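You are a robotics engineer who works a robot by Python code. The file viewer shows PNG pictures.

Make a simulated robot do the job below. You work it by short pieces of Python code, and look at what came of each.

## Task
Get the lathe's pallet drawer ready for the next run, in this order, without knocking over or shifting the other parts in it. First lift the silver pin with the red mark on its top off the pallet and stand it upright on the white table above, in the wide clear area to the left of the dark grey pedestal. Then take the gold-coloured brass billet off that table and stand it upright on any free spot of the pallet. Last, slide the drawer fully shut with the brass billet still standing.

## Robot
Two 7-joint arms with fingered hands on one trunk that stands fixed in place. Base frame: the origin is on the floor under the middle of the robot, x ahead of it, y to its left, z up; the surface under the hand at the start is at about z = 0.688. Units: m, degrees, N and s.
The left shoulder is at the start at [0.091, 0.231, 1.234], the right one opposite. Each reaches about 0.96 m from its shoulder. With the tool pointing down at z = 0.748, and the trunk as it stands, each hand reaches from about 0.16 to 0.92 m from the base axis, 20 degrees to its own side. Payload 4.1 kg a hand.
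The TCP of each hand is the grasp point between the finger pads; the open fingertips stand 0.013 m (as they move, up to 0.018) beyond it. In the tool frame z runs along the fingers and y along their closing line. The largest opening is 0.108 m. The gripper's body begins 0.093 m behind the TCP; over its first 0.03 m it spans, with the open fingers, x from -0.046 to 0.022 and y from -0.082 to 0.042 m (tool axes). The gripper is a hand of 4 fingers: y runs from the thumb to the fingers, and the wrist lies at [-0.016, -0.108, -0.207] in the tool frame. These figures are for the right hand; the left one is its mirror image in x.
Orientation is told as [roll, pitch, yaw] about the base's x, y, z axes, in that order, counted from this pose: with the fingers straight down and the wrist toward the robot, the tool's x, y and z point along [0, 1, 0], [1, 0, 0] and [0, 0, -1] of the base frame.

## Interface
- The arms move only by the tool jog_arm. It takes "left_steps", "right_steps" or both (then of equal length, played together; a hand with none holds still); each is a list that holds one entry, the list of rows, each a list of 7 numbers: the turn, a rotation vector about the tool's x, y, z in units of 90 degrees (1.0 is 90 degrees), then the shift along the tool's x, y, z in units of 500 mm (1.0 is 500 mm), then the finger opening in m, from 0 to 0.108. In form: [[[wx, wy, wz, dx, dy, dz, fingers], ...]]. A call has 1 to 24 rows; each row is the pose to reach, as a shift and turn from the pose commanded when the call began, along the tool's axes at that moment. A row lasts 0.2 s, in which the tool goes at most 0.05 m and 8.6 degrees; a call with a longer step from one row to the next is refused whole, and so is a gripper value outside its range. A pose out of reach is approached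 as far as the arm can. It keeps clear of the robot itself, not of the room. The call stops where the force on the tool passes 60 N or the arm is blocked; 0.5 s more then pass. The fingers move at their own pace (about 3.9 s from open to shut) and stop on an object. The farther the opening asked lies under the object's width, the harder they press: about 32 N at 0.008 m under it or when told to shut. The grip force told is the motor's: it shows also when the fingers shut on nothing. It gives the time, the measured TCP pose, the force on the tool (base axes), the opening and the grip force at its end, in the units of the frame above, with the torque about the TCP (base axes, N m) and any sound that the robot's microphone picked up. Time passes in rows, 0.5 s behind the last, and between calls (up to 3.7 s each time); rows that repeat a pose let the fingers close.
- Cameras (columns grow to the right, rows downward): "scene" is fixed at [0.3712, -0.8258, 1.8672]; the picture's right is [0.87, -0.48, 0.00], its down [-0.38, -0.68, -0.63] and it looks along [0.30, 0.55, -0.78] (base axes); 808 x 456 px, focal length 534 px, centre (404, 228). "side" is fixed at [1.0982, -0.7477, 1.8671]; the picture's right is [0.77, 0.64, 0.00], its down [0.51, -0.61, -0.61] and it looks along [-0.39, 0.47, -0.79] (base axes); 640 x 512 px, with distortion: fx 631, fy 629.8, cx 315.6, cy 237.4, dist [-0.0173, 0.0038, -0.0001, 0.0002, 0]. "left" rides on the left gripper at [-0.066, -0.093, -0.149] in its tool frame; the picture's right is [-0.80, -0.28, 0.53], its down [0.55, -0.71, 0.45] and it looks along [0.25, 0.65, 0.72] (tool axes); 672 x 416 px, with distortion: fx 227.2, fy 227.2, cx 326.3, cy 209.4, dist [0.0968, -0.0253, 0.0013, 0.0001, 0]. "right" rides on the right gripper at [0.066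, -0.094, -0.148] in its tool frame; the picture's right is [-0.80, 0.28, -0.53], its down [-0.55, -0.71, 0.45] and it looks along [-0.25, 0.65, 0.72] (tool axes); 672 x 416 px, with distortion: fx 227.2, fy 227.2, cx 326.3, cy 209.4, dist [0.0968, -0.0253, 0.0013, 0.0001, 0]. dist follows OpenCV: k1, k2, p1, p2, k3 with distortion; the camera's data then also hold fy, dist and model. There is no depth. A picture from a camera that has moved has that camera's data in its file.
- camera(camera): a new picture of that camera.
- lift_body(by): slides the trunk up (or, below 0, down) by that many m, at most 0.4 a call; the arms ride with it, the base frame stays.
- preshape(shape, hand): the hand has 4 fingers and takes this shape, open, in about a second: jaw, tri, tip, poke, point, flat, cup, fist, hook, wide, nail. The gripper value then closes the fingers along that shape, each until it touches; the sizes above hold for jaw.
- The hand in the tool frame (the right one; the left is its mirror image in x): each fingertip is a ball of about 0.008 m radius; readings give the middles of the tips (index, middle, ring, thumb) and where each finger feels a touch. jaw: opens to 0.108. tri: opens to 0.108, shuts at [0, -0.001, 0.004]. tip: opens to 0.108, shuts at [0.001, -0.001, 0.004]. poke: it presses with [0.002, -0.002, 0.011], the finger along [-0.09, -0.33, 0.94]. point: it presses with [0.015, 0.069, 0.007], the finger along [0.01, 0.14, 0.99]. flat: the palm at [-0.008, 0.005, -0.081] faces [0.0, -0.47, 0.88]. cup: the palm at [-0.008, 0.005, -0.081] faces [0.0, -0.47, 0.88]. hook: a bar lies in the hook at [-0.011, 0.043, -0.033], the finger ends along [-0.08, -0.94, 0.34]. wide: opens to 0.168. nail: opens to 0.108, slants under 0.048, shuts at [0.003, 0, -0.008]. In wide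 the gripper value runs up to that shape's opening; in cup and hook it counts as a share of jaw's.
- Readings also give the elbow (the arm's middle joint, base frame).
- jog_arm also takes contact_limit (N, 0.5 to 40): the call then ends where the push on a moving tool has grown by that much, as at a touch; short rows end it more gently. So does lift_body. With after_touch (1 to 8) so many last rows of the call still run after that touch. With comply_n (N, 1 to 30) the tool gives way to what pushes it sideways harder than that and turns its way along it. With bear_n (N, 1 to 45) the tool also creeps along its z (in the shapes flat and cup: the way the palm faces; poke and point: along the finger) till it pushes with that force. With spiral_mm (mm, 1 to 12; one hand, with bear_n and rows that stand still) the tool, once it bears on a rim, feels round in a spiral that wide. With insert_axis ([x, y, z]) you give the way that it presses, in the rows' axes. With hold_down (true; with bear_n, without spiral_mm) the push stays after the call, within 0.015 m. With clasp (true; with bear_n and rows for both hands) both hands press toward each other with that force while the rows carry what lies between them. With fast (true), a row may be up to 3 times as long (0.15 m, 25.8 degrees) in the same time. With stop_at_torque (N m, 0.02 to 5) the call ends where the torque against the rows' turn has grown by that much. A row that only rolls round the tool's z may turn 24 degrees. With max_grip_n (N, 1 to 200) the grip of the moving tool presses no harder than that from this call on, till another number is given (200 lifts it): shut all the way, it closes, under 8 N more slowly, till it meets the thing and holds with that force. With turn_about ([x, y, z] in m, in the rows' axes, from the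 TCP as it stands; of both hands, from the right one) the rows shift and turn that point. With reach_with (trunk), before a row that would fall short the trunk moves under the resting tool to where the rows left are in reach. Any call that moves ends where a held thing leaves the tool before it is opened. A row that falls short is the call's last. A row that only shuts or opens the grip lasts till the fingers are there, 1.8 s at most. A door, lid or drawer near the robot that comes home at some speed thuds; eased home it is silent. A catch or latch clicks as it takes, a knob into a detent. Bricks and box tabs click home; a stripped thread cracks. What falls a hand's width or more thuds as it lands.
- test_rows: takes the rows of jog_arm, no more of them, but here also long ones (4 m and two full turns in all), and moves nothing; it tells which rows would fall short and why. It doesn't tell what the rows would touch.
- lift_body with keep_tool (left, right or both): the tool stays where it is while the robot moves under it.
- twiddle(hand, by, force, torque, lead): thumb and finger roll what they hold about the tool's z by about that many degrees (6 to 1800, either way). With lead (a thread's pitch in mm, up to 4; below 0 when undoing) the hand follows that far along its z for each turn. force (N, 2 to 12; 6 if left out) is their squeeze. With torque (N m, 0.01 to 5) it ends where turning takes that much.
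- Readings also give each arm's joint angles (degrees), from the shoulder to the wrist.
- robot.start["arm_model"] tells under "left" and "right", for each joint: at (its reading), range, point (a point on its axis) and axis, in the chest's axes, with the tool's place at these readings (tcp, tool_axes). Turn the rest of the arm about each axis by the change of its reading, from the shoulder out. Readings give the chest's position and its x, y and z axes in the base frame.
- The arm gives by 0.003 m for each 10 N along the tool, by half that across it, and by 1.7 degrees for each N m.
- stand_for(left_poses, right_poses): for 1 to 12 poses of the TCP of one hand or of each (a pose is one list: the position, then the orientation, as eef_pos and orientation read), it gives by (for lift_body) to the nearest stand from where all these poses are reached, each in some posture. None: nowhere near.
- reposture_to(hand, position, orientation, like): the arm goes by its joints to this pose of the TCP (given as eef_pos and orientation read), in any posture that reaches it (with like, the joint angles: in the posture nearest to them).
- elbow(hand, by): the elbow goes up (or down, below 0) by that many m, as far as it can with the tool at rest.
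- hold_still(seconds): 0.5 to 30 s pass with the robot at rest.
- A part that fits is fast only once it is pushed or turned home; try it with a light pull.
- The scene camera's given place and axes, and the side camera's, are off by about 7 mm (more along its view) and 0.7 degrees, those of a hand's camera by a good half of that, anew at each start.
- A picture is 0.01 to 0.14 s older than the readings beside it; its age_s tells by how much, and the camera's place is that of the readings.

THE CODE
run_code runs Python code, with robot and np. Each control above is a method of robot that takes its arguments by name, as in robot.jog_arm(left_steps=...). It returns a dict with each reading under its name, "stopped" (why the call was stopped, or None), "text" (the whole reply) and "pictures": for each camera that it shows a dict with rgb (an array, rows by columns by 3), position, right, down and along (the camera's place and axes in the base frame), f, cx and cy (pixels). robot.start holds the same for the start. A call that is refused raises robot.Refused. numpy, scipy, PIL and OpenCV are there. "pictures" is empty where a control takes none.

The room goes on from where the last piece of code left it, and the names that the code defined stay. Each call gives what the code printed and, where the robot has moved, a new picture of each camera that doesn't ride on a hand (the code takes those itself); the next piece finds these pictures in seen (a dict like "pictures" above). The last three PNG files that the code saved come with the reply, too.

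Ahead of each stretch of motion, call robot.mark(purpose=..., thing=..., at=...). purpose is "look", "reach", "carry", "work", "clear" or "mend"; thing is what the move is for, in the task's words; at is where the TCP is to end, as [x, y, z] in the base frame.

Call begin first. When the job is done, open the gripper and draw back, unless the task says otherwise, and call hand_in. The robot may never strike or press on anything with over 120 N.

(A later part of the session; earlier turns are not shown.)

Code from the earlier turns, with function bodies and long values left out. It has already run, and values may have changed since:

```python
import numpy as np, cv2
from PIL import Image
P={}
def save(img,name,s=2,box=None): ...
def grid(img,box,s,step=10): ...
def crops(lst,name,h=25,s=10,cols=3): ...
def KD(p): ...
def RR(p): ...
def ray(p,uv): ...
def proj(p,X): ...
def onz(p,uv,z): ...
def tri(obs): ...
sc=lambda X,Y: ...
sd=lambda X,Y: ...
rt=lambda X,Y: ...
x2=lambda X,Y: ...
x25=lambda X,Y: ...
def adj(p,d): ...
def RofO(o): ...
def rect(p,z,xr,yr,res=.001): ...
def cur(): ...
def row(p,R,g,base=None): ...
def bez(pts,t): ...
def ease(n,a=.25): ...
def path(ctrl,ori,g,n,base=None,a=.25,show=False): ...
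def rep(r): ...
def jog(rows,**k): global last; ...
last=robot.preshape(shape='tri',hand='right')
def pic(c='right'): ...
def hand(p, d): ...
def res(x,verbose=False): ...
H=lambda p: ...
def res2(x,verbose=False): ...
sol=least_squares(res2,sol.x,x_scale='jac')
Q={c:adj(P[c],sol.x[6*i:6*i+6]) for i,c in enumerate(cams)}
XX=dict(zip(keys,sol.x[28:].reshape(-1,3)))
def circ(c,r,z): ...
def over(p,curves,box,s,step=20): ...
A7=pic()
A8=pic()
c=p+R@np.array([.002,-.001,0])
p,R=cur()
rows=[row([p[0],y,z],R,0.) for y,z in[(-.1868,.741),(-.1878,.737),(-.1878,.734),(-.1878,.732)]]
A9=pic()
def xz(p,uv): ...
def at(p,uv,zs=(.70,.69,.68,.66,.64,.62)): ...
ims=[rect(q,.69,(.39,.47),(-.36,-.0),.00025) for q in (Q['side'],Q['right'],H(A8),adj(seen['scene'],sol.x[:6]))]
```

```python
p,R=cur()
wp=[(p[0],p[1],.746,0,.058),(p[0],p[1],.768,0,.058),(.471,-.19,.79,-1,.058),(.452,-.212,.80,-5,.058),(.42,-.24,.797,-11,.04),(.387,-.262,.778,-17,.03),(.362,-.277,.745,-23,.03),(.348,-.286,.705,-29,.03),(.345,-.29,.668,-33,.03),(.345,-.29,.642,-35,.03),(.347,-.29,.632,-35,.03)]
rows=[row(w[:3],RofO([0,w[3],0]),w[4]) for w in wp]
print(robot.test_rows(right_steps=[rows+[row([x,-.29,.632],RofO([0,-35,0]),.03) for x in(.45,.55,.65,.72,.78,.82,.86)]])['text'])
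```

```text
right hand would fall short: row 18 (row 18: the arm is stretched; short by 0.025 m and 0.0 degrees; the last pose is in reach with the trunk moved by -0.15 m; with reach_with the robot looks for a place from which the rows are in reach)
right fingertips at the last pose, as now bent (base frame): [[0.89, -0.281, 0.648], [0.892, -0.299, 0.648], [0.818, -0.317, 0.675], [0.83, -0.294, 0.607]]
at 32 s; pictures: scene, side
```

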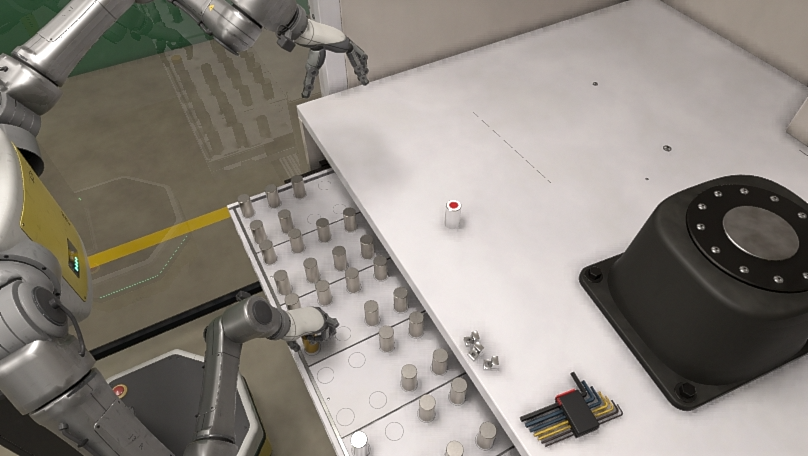

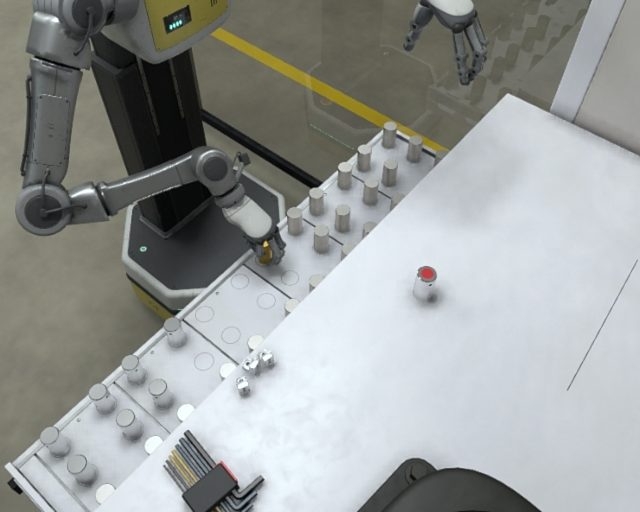

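```python
robot.mark(purpose='reach',thing='pallet drawer',at=[.347,-.29,.632])
jog(rows)
if last['stopped'] is None:
    last=robot.preshape(shape='fist',hand='right');rep(last)
A10=pic(); save(A10['rgb'],'a.png')
s1=pic('scene');s2=pic('side')
Image.fromarray(np.hstack([grid(s1['rgb'],(220,336,340,456),7,20),grid(s2['rgb'],(130,200,250,320),7,20)])).save('b.png')
```

```text
stopped: None
time_s: 34.9
left_eef_pos: [0.6909, 0.0529, 1.2068]
left_elbow: [0.4158, 0.3725, 1.3817]
right_eef_pos: [0.3448, -0.2895, 0.6288]
right_orientation: [-0.1, -35.2, 0.1]
right_wrist_force: [-1.0, -0.1, -0.8]
right_wrist_torque: [0.05, 0.02, 0.0]
right_grip_width: 0.0311
right_grasp_force: 0.0
right_shape: tri
right_fingertips: [[0.0083, 0.0229, 0.0041], [-0.0087, 0.0232, 0.0051], [-0.0269, -0.0079, -0.0584], [-0.0012, -0.0243, 0.0028]]
right_joint angles: [-20.6, 46.8, -48.6, 94.9, -93.2, -45.7, 134.4]
right_elbow: [-0.0412, -0.4982, 0.9459]
right joints allow a turn about the tool's z of: [130.0, -310.0]
trunk travel left (down, up): [-0.714, 0.226]
chest position: [0.0031, -0.0005, 1.2054]
time_s: 36.5
left_eef_pos: [0.6918, 0.0531, 1.2074]
left_elbow: [0.4184, 0.3707, 1.3764]
right_eef_pos: [0.3451, -0.2899, 0.6289]
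right_orientation: [0.0, -35.1, 0.0]
right_wrist_force: [-0.4, -0.6, 0.8]
right_wrist_torque: [0.04, 0.01, -0.01]
right_grip_width: 0.0001
right_grasp_force: 0.0
right_shape: fist
right_fingertips: [[0.0087, 0.0181, -0.0161], [-0.0117, -0.0076, -0.0574], [-0.027, -0.0109, -0.0626], [0.0093, 0.0256, -0.0285]]
right_joint angles: [-20.6, 46.9, -48.6, 94.9, -93.1, -45.7, 134.3]
right_elbow: [-0.0412, -0.4982, 0.9459]
trunk travel left (down, up): [-0.714, 0.226]
chest position: [0.0034, -0.0009, 1.2053]
at 36 s; pictures: scene, side, a.png, b.png
```

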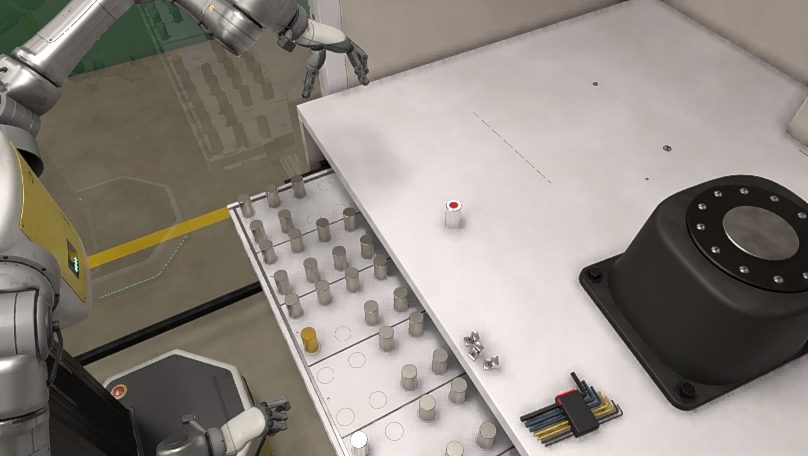

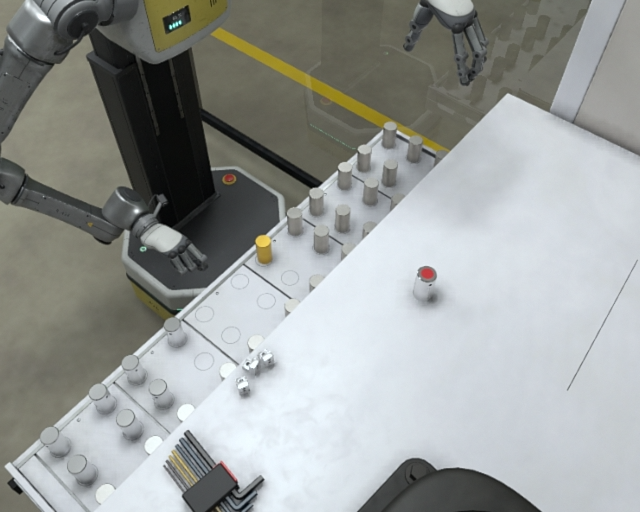

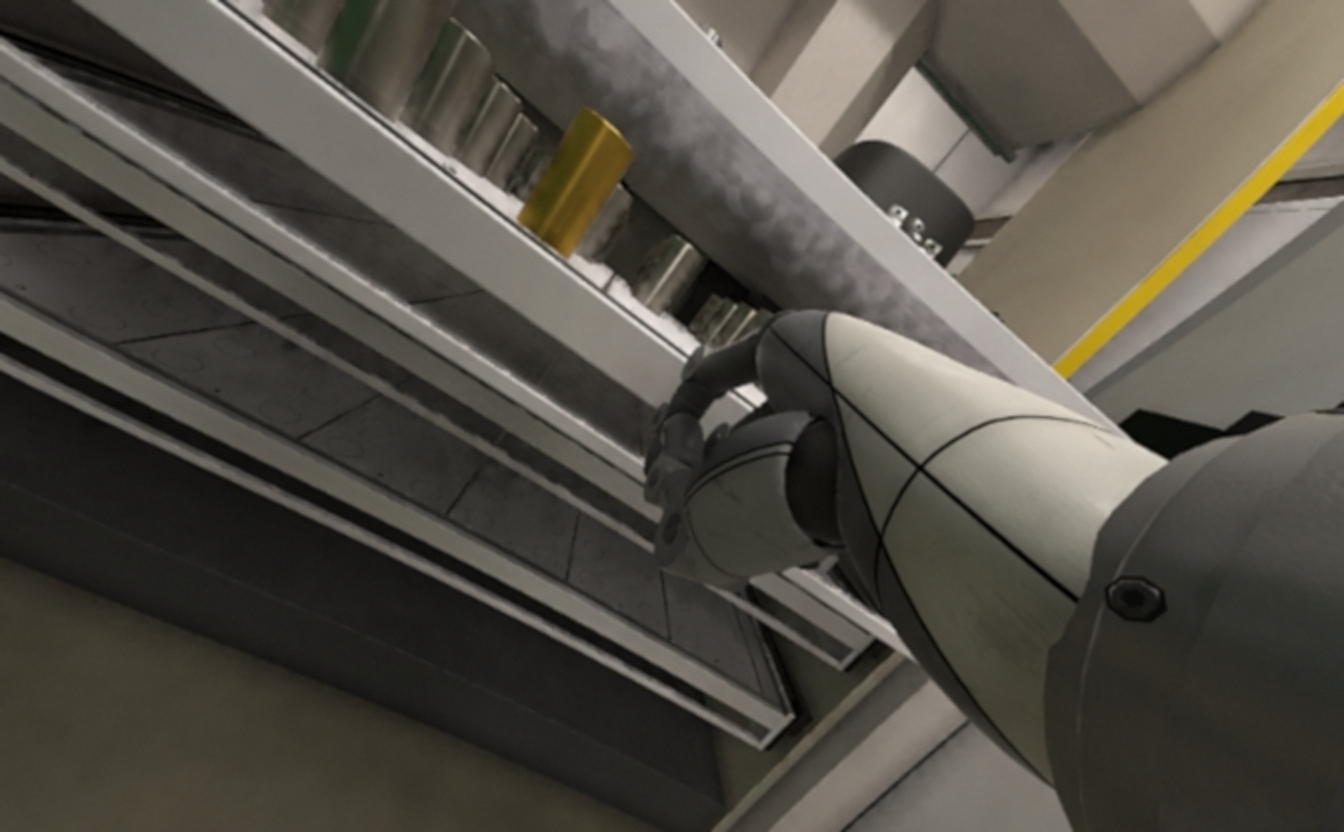

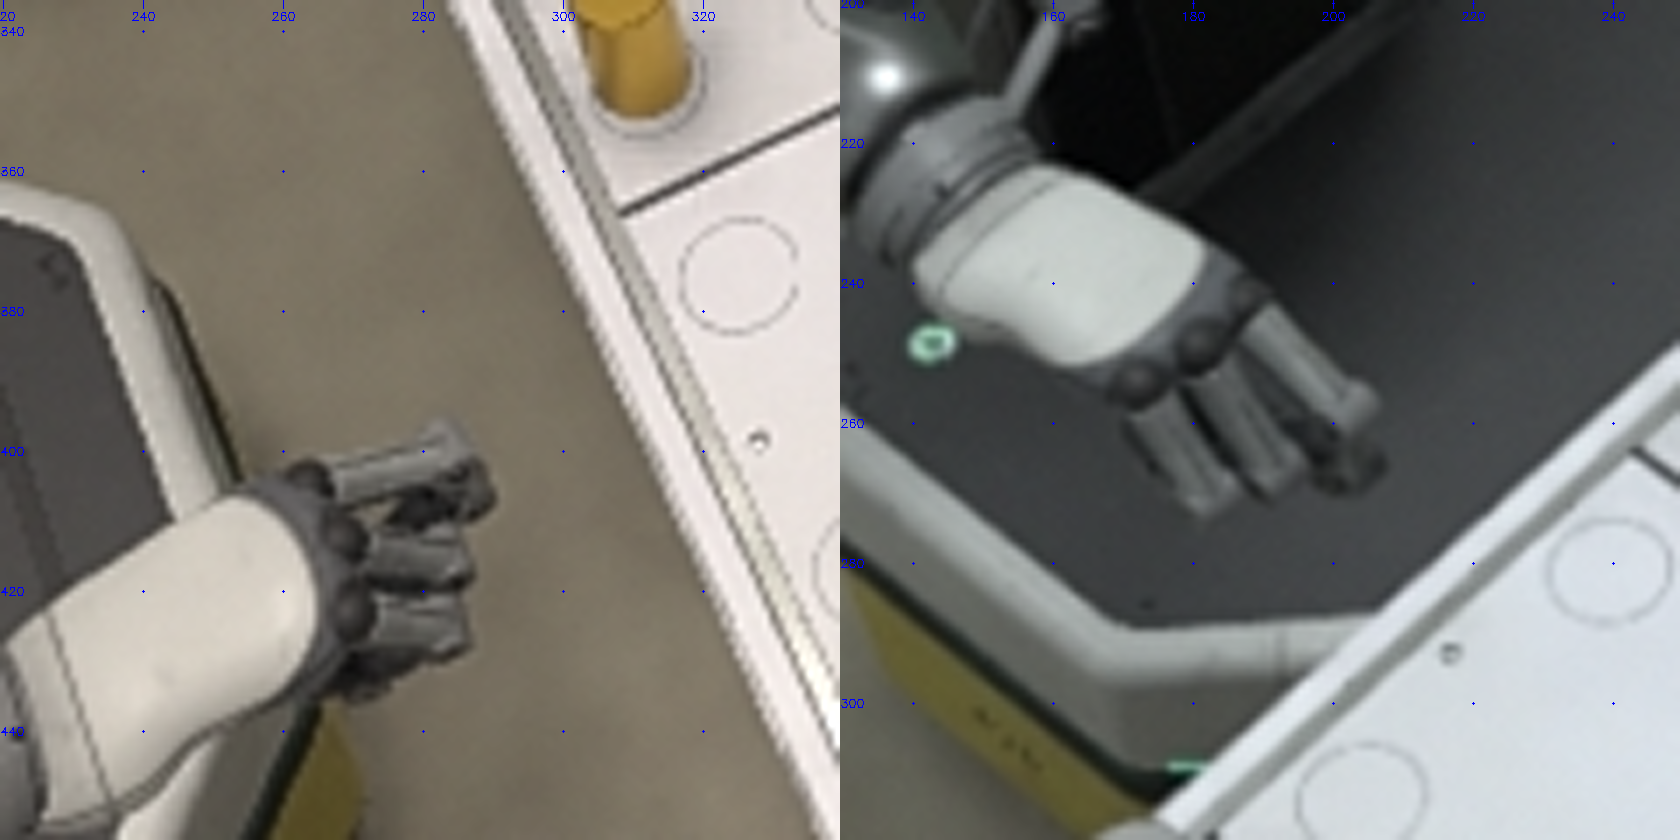

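```python
def onx(p,uv,x):
    o,d=ray(p,uv); return o+d*(x-o[0])/d[0]
def ony(p,uv,y):
    o,d=ray(p,uv); return o+d*(y-o[1])/d[1]
h=H(A10);print(h['position'])
for nm,u in [('top',(620,310)),('plate bottom',(580,355)),('bar top',(555,408)),('bar bot',(545,425))]:
    print(nm,onx(h,x2(*u),.423))
f1=lambda X,Y:(X/7+220-.5,Y/7+336-.5);f2=lambda X,Y:((X-840)/7+130-.5,Y/7+200-.5)
for nm,a,b in [('iPIP',(447,445),(1352,402)),('iDIP',(472,490),(1360,462)),('mPIP',(448,560),(1278,468)),('rPIP',(447,628),(1210,490)),('iMCP',(305,487),(1245,297))]:
    print(nm,tri([(Q['scene'],f1(*a)),(Q['side'],f2(*b))]))
for u in[(792,715),(763,748),(843,670),(872,642)]: print(ony(h,x2(*u),-.843))
def rectx(p,x,yr,zr,res=.0005):
    zs=np.arange(zr[1],zr[0],-res);ys=np.arange(yr[1],yr[0],-res)
    Z,Y=np.meshgrid(zs,ys,indexing='ij');G=np.stack([np.full(Z.shape,x),Y,Z],-1)
    uv=proj(p,G.reshape(-1,3)).reshape(*Z.shape,2).astype('f4')
    im=cv2.remap(p['rgb'].astype(np.uint8),uv[...,0],uv[...,1],cv2.INTER_CUBIC)
    for z in np.arange(zr[0],zr[1],.02): cv2.putText(im,'%.2f -'%z,(0,int((zr[1]-z)/res)+4),0,.45,(0,0,255),1)
    return im
Image.fromarray(rectx(h,.423,(-.35,-.1),(.56,.8),.0003)).save('a.png')
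```

```text
[ 0.1851 -0.2244  0.7052]
top [ 0.423  -0.2368  0.6861]
plate bottom [ 0.423  -0.2333  0.6551]
bar top [ 0.423  -0.2385  0.6233]
bar bot [ 0.423  -0.2395  0.612 ]
iPIP (array([ 0.3637, -0.2731,  0.6967]), [array([-0.3, -0.4]), array([-0.2,  0.4])])
iDIP (array([ 0.3652, -0.2771,  0.6673]), [array([-0.3, -0.6]), array([-0.3,  0.6])])
mPIP (array([ 0.3505, -0.2986,  0.6747]), [array([-0.3, -0.5]), array([-0.3,  0.5])])
rPIP (array([ 0.3427, -0.3207,  0.6795]), [array([-0.3, -0.5]), array([-0.3,  0.5])])
iMCP (array([ 0.3206, -0.2752,  0.7194]), [array([-0.3, -0.5]), array([-0.2,  0.4])])
[ 0.7298 -0.843   0.3062]
[ 0.725  -0.843   0.2318]
[ 0.7241 -0.843   0.4218]
[ 0.7244 -0.843   0.4857]
at 36 s; pictures: a.png
```

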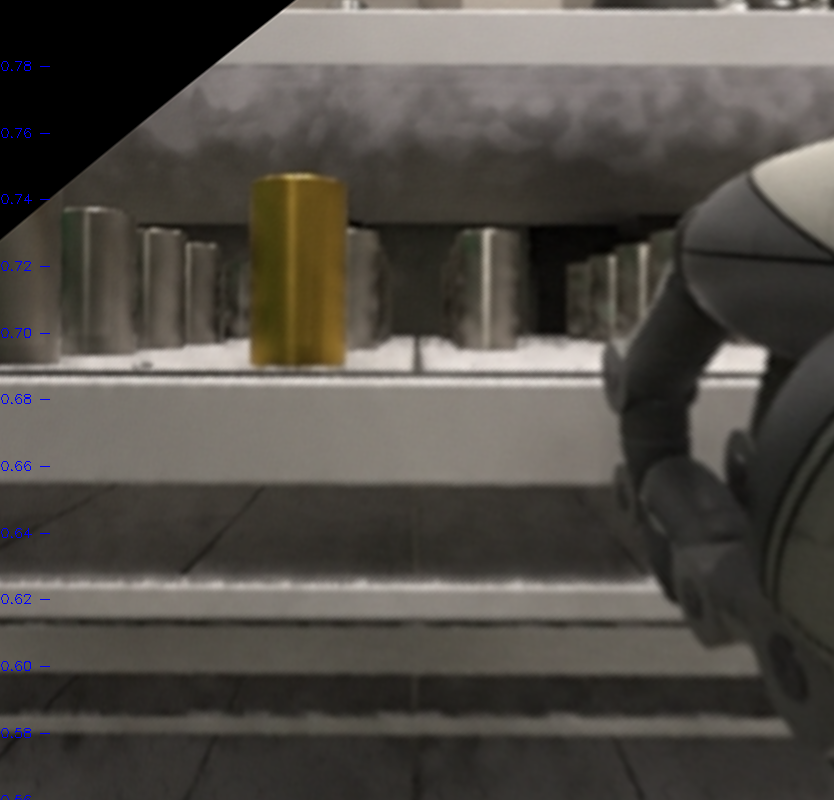

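```python
robot.mark(purpose='work',thing='pallet drawer',at=[.70,-.29,.625])
p,R=cur()
rows=[row([x,-.29,.625],R,0.) for x in(.365,.385,.40,.415,.43)]
jog(rows,contact_limit=35)
A11=pic(); save(A11['rgb'],'a.png')
s1=pic('scene')
Image.fromarray(rect(adj(s1,sol.x[:6]),.688,(.38,.62),(-.50,-.05),.0004)).save('b.png')
```

```text
stopped: None
time_s: 40.4
left_eef_pos: [0.6909, 0.0525, 1.2075]
left_elbow: [0.4184, 0.3707, 1.3764]
right_eef_pos: [0.4274, -0.2898, 0.6257]
right_orientation: [0.3, -36.1, 0.0]
right_wrist_force: [-12.6, -2.9, -0.3]
right_wrist_torque: [0.14, -0.68, 0.09]
right_grip_width: 0.0001
right_grasp_force: 0.1
right_shape: fist
right_fingertips: [[0.0083, 0.0089, -0.0166], [-0.0111, -0.0071, -0.0622], [-0.0274, -0.0113, -0.0681], [0.0078, 0.0184, -0.03]]
right_touch: [[0.0124, 0.0526, -0.0337], -, -, -]
right_joint angles: [-12.4, 43.8, -46.5, 89.6, -89.1, -40.3, 133.1]
right_elbow: [0.0099, -0.4856, 0.9175]
right joints allow a turn about the tool's z of: [120.0, -160.0]
trunk travel left (down, up): [-0.714, 0.226]
chest position: [0.0022, -0.0019, 1.2067]
at 40 s; pictures: scene, side, a.png, b.png
```

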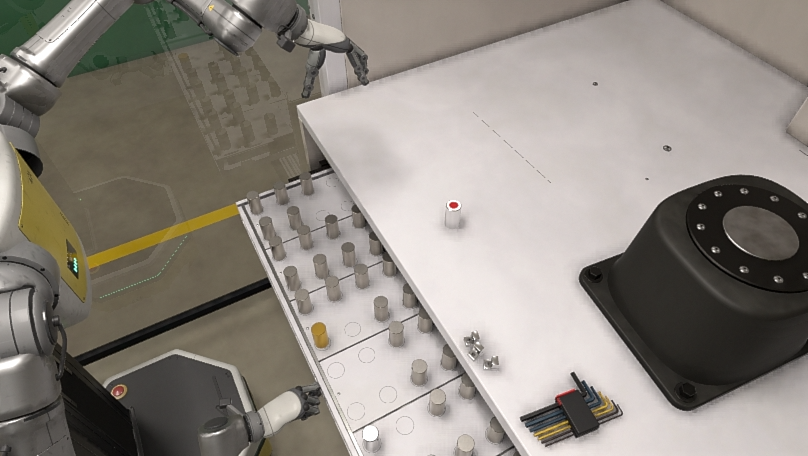

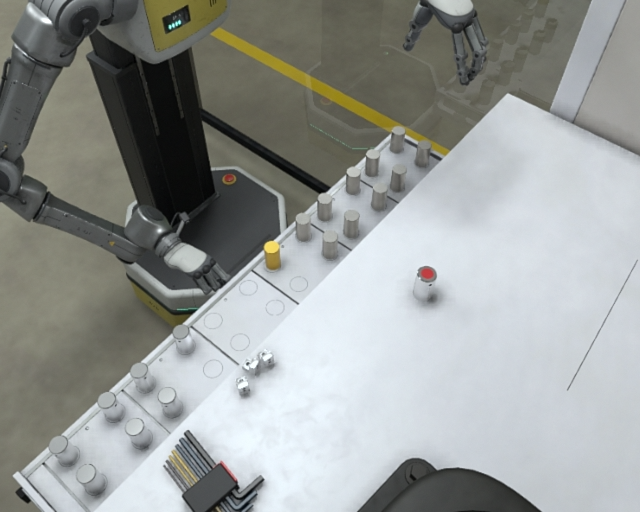

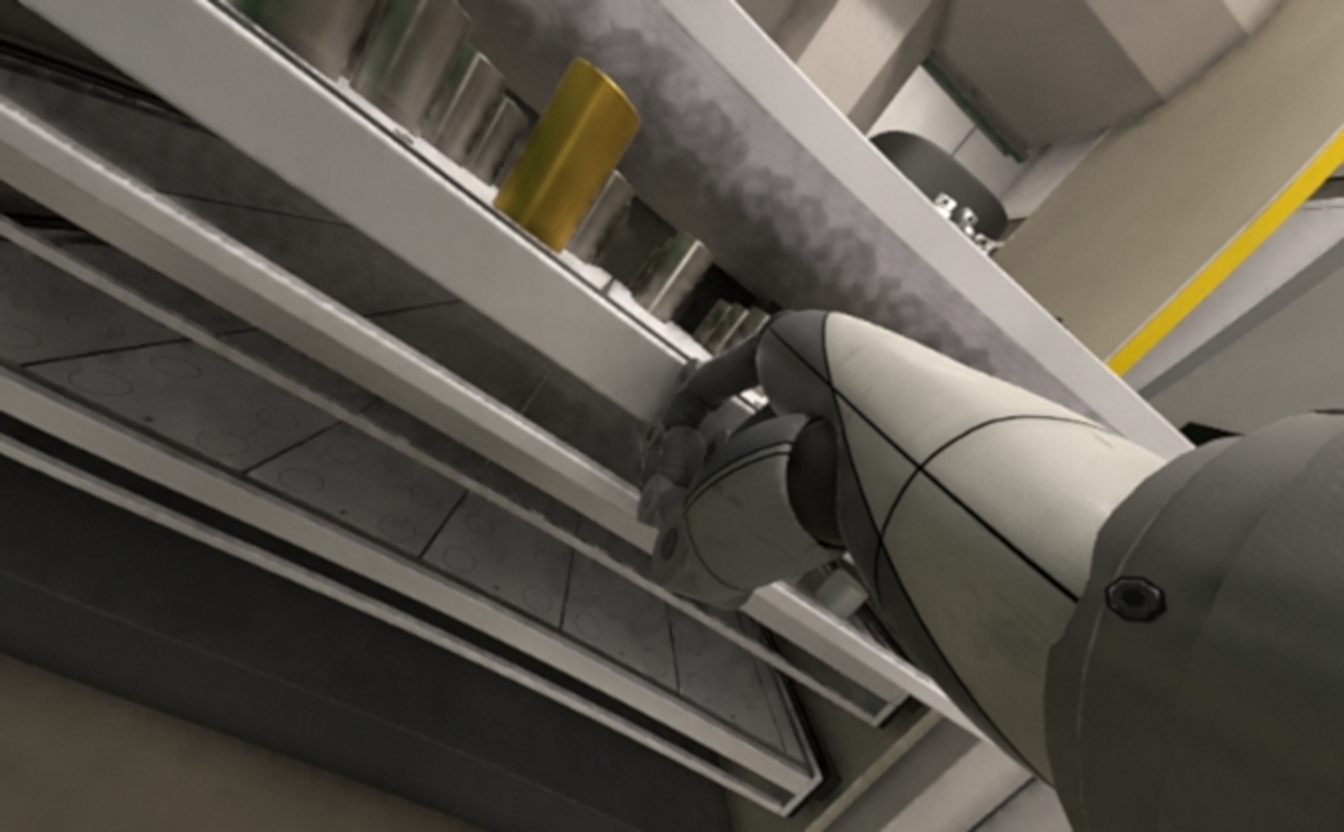

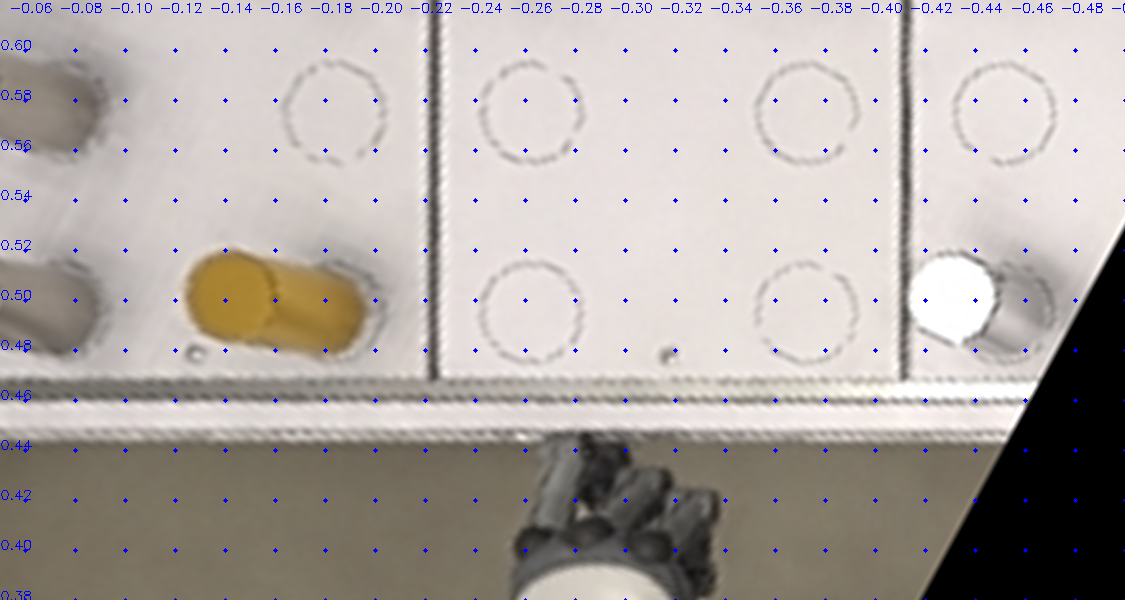

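```python
base=(np.array([.43,-.29,.625]),R)
rows=[row([.43+.235*s,-.29,.625],R,0.,base) for s in ease(20)]
jog(rows)
if last['stopped'] is None and last['right_wrist_force'][0]>-25:
    base=(np.array([.665,-.29,.625]),R)
    rows=[row([.665+.004*i,-.29,.625],R,0.,base) for i in range(1,20)]
    jog(rows,contact_limit=15)
A12=pic(); save(A12['rgb'],'a.png')
L12=pic('left'); save(L12['rgb'],'b.png')
```

```text
stopped: None
time_s: 44.8
left_eef_pos: [0.6906, 0.0526, 1.2079]
left_elbow: [0.4159, 0.3692, 1.3786]
right_eef_pos: [0.6612, -0.29, 0.6263]
right_orientation: [0.0, -36.0, 0.2]
right_wrist_force: [-12.1, -2.2, 0.3]
right_wrist_torque: [0.07, -0.65, 0.11]
right_grip_width: 0.0001
right_grasp_force: 0.0
right_shape: fist
right_fingertips: [[0.0086, 0.0095, -0.0156], [-0.0111, -0.0071, -0.0622], [-0.0274, -0.0113, -0.0681], [0.0078, 0.0184, -0.03]]
right_touch: [[0.0125, 0.0511, -0.0332], -, -, -]
right_joint angles: [14.3, 34.2, -44.8, 62.4, -84.2, -26.2, 136.5]
right_elbow: [0.1871, -0.4297, 0.8968]
right joints allow a turn about the tool's z of: [250.0, -100.0]
trunk travel left (down, up): [-0.714, 0.226]
chest position: [0.0045, -0.0016, 1.2074]
stopped: stopped in row 13 (right hand): the force on the tool changed by as much as was asked; the commanded pose now lies on the row's line, as far along as the tool got
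time_s: 48.0
left_eef_pos: [0.6919, 0.055, 1.2075]
left_elbow: [0.4163, 0.3743, 1.3787]
right_eef_pos: [0.7014, -0.2879, 0.6245]
right_orientation: [0.4, -36.6, 0.3]
right_wrist_force: [-4.6, 0.8, -0.5]
right_wrist_torque: [-0.09, -0.24, 0.1]
right_grip_width: 0.0001
right_grasp_force: 0.1
right_shape: fist
right_fingertips: [[0.0079, 0.008, -0.0156], [-0.0111, -0.0071, -0.0622], [-0.0274, -0.0113, -0.0681], [0.0079, 0.0173, -0.0304]]
right_touch: [[0.0122, 0.0504, -0.0328], -, -, -]
right_joint angles: [20.5, 32.6, -47.2, 53.9, -88.8, -25.3, 145.0]
right_elbow: [0.2321, -0.4179, 0.9038]
right joints allow a turn about the tool's z of: [190.0, -40.0]
trunk travel left (down, up): [-0.714, 0.226]
chest position: [0.0039, -0.0007, 1.2071]
heard: thud
stopped in row 13 (right hand): the force on the tool changed by as much as was asked; the commanded pose now lies on the row's line, as far along as the tool got
at 48 s; pictures: scene, side, a.png, b.png
```

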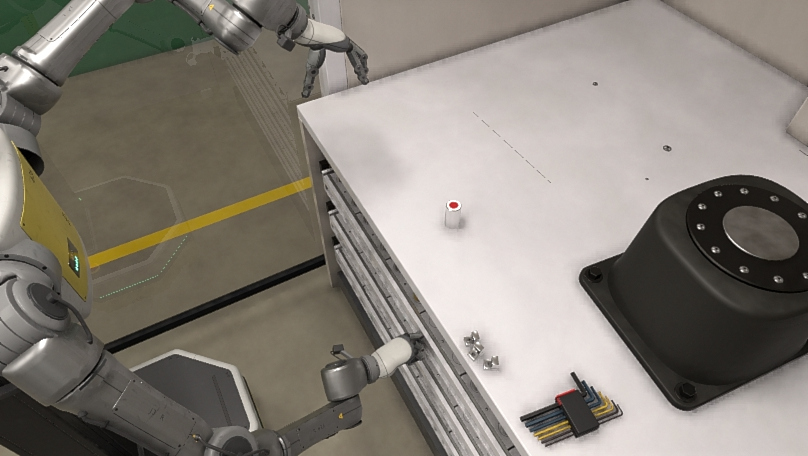

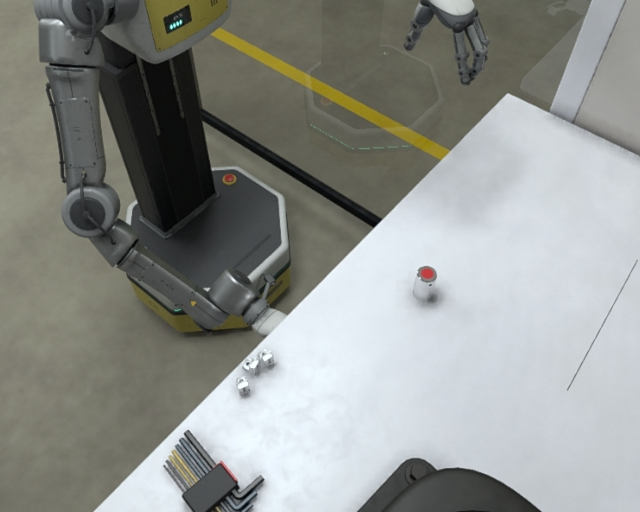

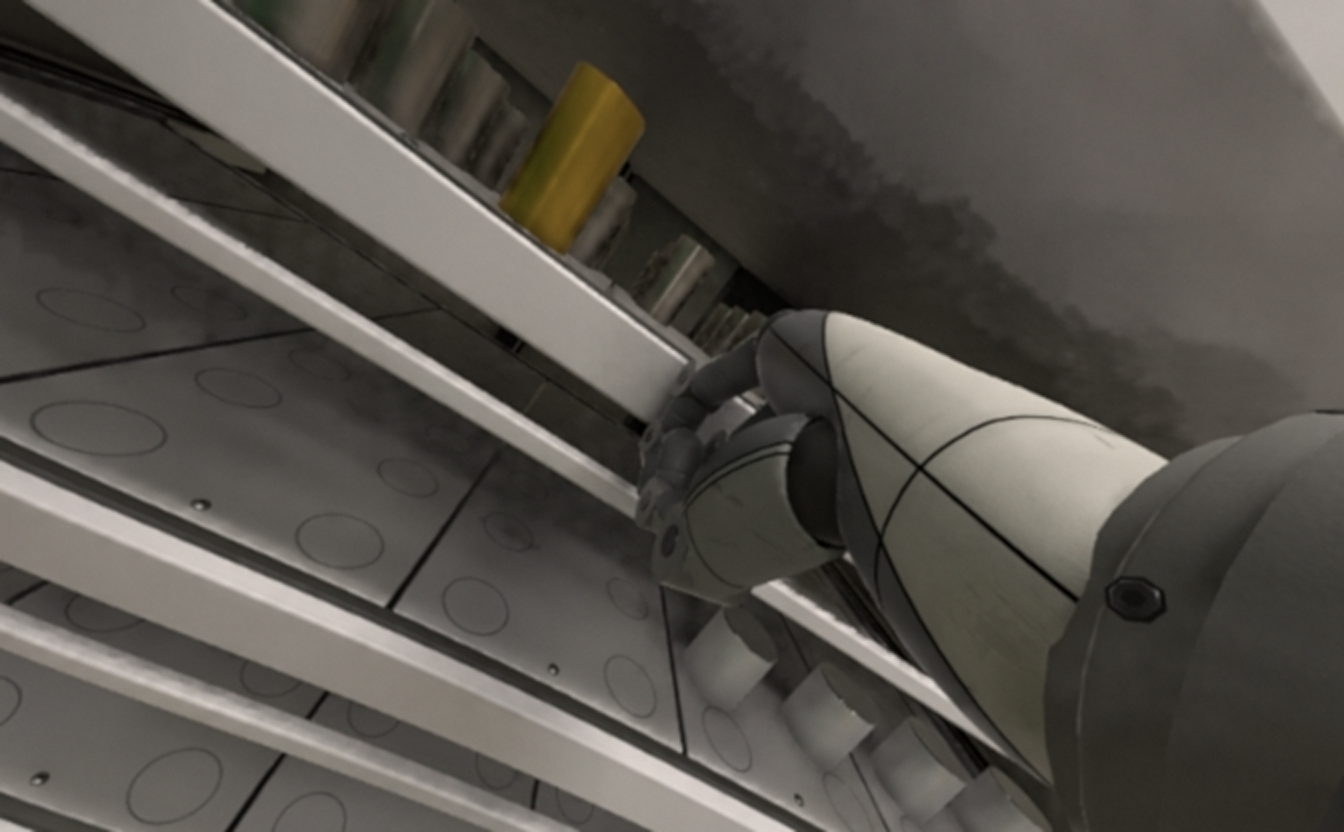

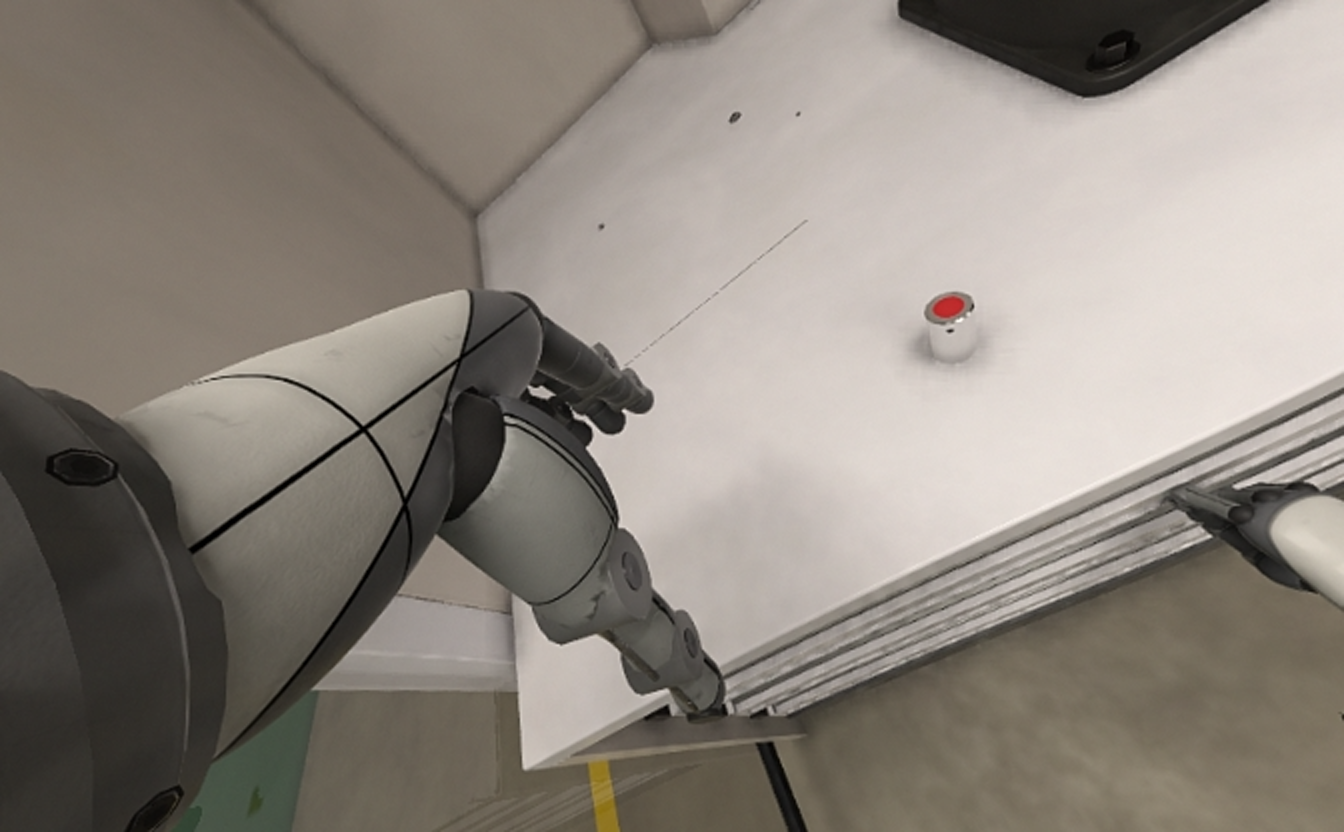

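```python
s2=adj(pic('scene'),sol.x[:6])
Image.fromarray(np.vstack([rect(s2,z,(.68,.78),(-.62,-.32),.00025) for z in(.687,.497,.307)])).save('a.png')
def br(a,g=.6):
    return (255*(a['rgb']/255.)**g).astype(np.uint8)
Image.fromarray(np.vstack([grid(br(a),(90,0,410,190),4,40) for a in(A11,A12)])).save('b.png')
h=H(A12)
print('lower drawer screw/ring',[onz(h,x2(*u),.498) for u in[(200,505),(553,669),(339,541),(476,606)]])
p,Rn=cur();print('touch',p+Rn@np.array([0.0122,0.0504,-0.0328]))
print(ony(s2,(323,172),.35))
Image.fromarray(grid(s2['rgb'],(290,140,400,300),7,20)).save('c.png')
```

```text
lower drawer screw/ring [array([ 0.7557, -0.13  ,  0.498 ]), array([ 0.7557, -0.3195,  0.498 ]), array([ 0.7714, -0.1844,  0.498 ]), array([ 0.7718, -0.2645,  0.498 ])]
touch [ 0.7222 -0.2758  0.6809]
[0.7262 0.35   0.6954]
at 48 s; pictures: a.png, b.png, c.png
```

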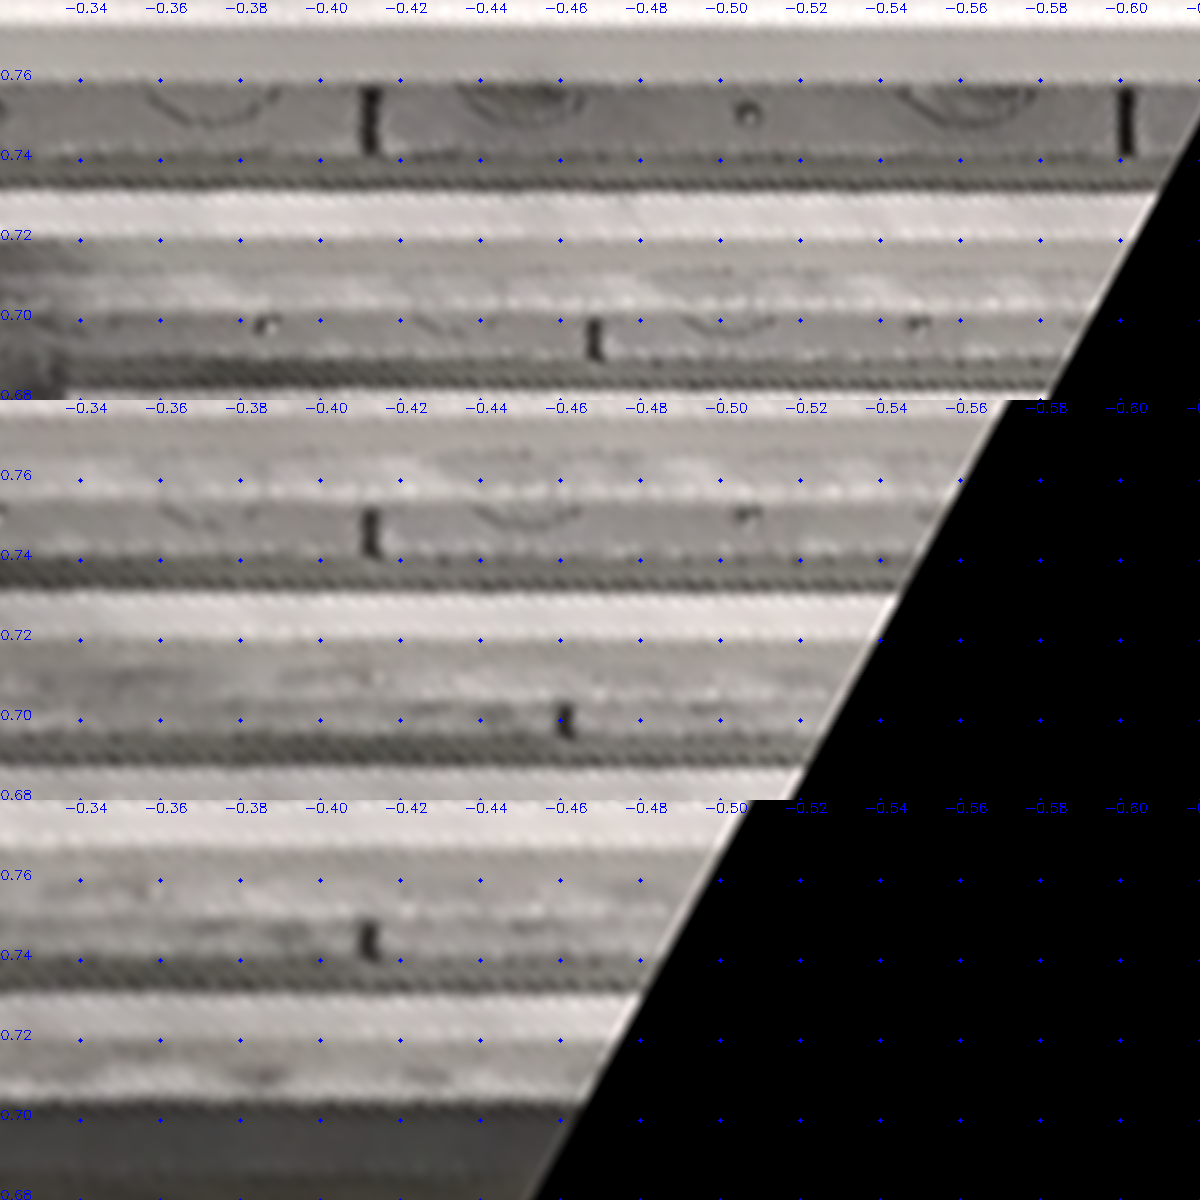

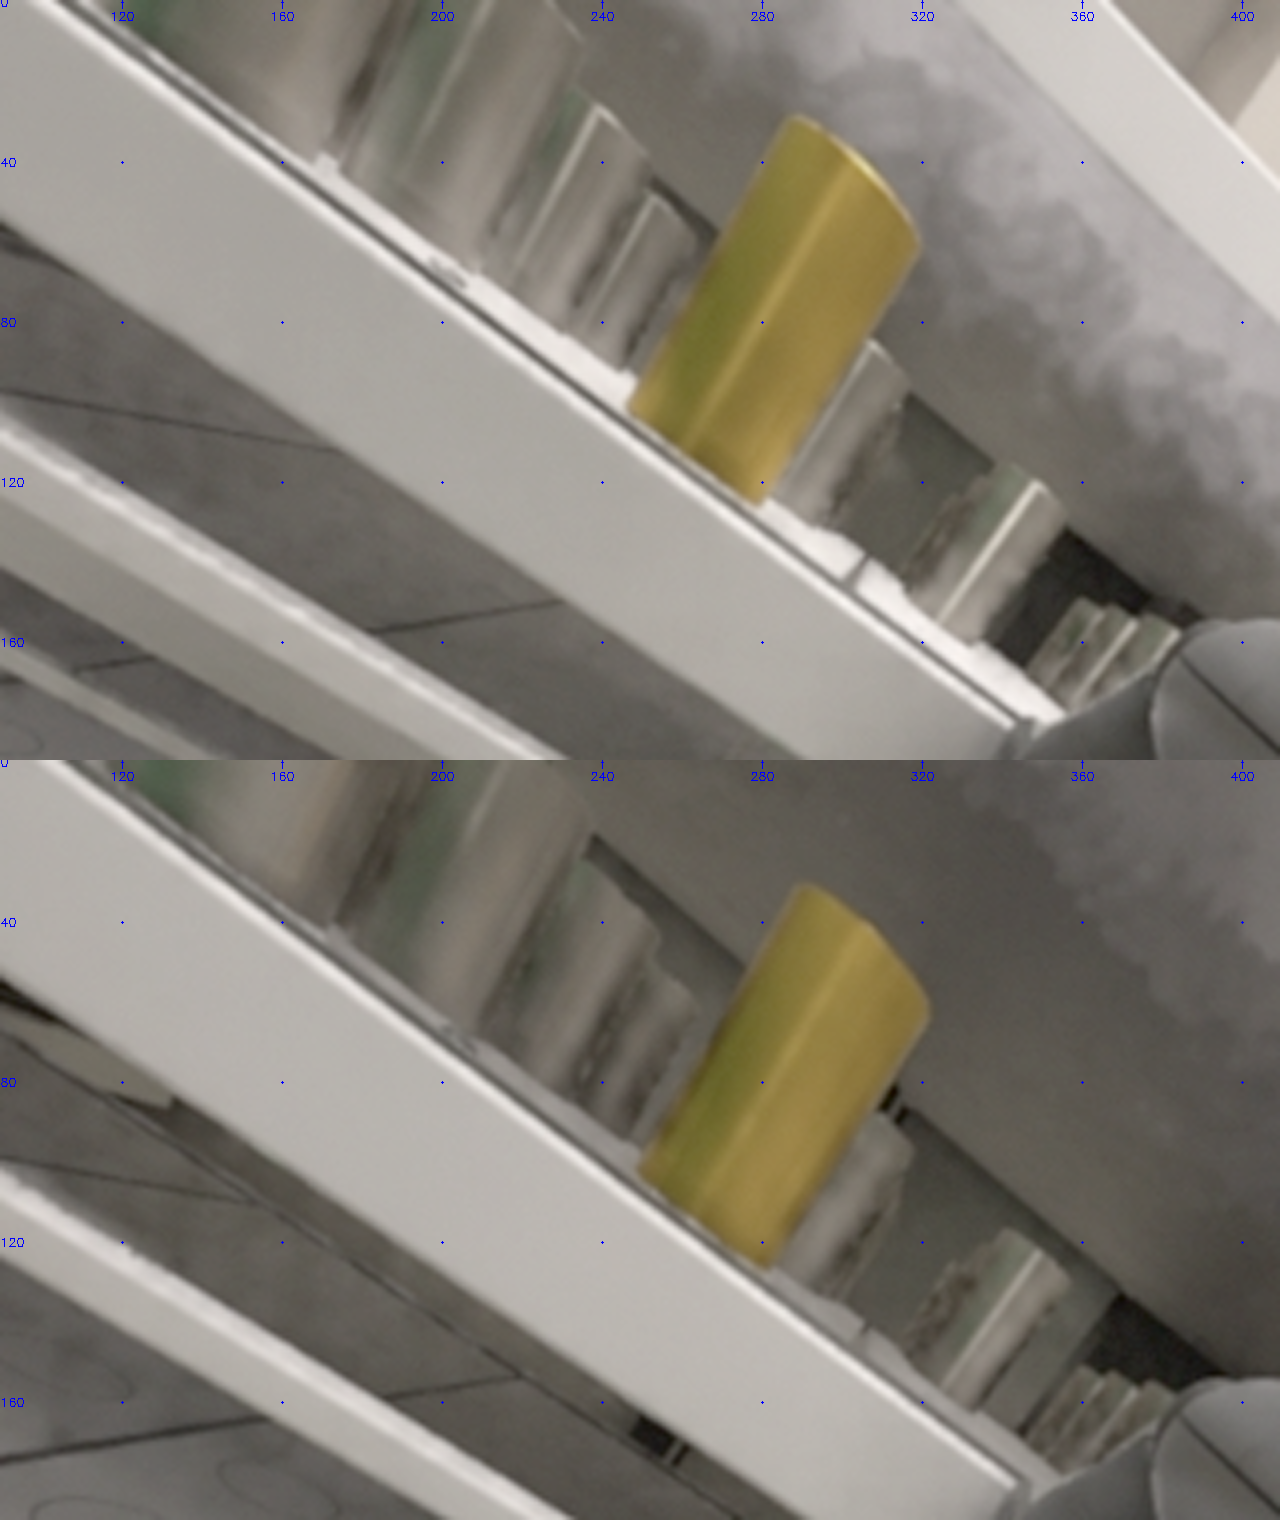

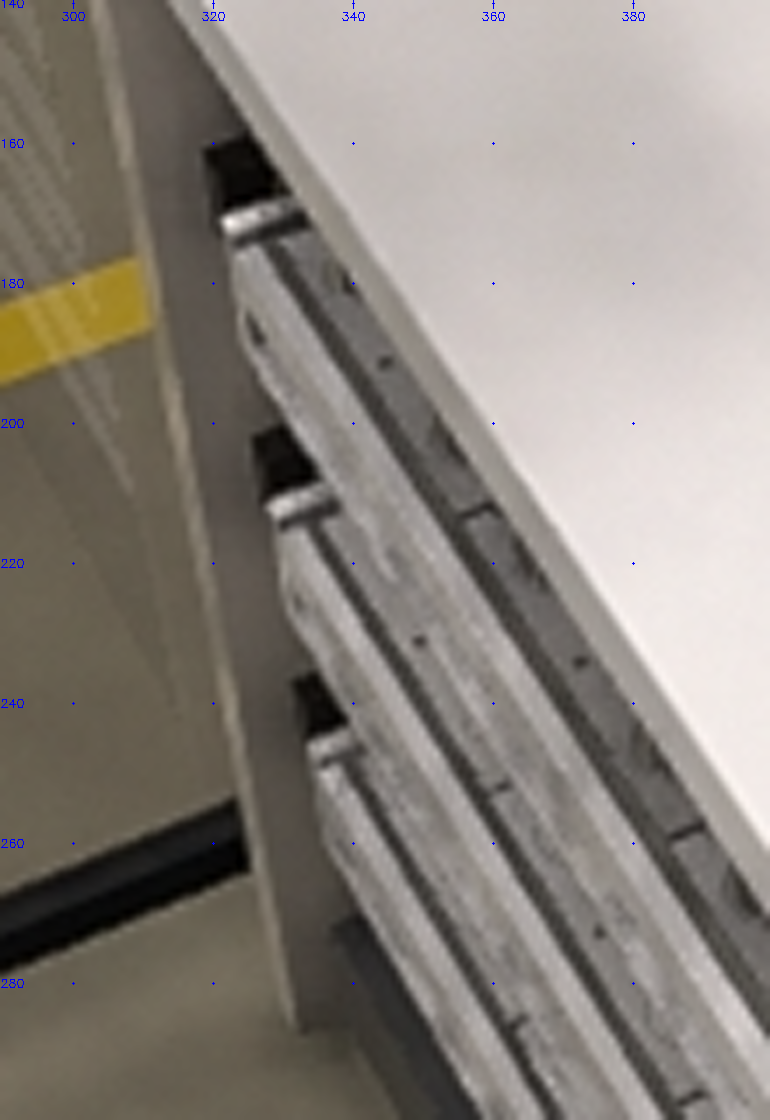

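```python
robot.mark(purpose='clear',thing='pallet drawer',at=[.52,-.29,.74])
jog(path([[.60,-.289,.625],[.52,-.29,.74]],[0,-35,0],0.,8))
last=robot.preshape(shape='jaw',hand='right');rep(last)
A13=pic(); save(br(A13,.7),'a.png')
s2=adj(pic('scene'),sol.x[:6])
Image.fromarray(np.vstack([rect(s2,z,(.70,.78),(-.42,-.12),.00025) for z in(.687,.497)])).save('b.png')
```

```text
stopped: None
time_s: 50.1
left_eef_pos: [0.6909, 0.0538, 1.2082]
left_elbow: [0.4177, 0.3724, 1.3807]
right_eef_pos: [0.5251, -0.2898, 0.7459]
right_orientation: [-0.6, -33.6, 0.0]
right_wrist_force: [0.6, 0.8, 1.2]
right_wrist_torque: [0.03, 0.0, 0.02]
right_grip_width: 0.0001
right_grasp_force: 0.0
right_shape: fist
right_fingertips: [[0.0086, 0.0082, -0.0164], [-0.0111, -0.0071, -0.0622], [-0.0274, -0.0113, -0.0681], [0.0077, 0.0168, -0.0318]]
right_joint angles: [-5.0, 47.0, -42.5, 107.7, -51.5, -40.8, 96.2]
right_elbow: [0.06, -0.5065, 0.9314]
right joints allow a turn about the tool's z of: [120.0, -320.0]
trunk travel left (down, up): [-0.714, 0.226]
chest position: [0.0043, 0.0002, 1.2075]
time_s: 51.0
left_eef_pos: [0.6908, 0.0538, 1.2083]
left_elbow: [0.4181, 0.3724, 1.3801]
right_eef_pos: [0.5252, -0.2897, 0.7457]
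right_orientation: [-0.6, -33.6, 0.0]
right_wrist_force: [0.1, 0.1, 0.1]
right_wrist_torque: [-0.01, 0.02, -0.02]
right_grip_width: 0.0943
right_grasp_force: 0.1
right_shape: jaw
right_fingertips: [[0.0102, 0.0586, 0.0041], [-0.0103, 0.0524, 0.0047], [-0.0279, 0.0569, 0.0016], [-0.0071, -0.0581, 0.0011]]
right_joint angles: [-5.0, 47.0, -42.5, 107.6, -51.6, -40.8, 96.3]
right_elbow: [0.06, -0.5065, 0.9314]
trunk travel left (down, up): [-0.714, 0.226]
chest position: [0.0043, 0.0002, 1.2076]
at 51 s; pictures: scene, side, a.png, b.png
```

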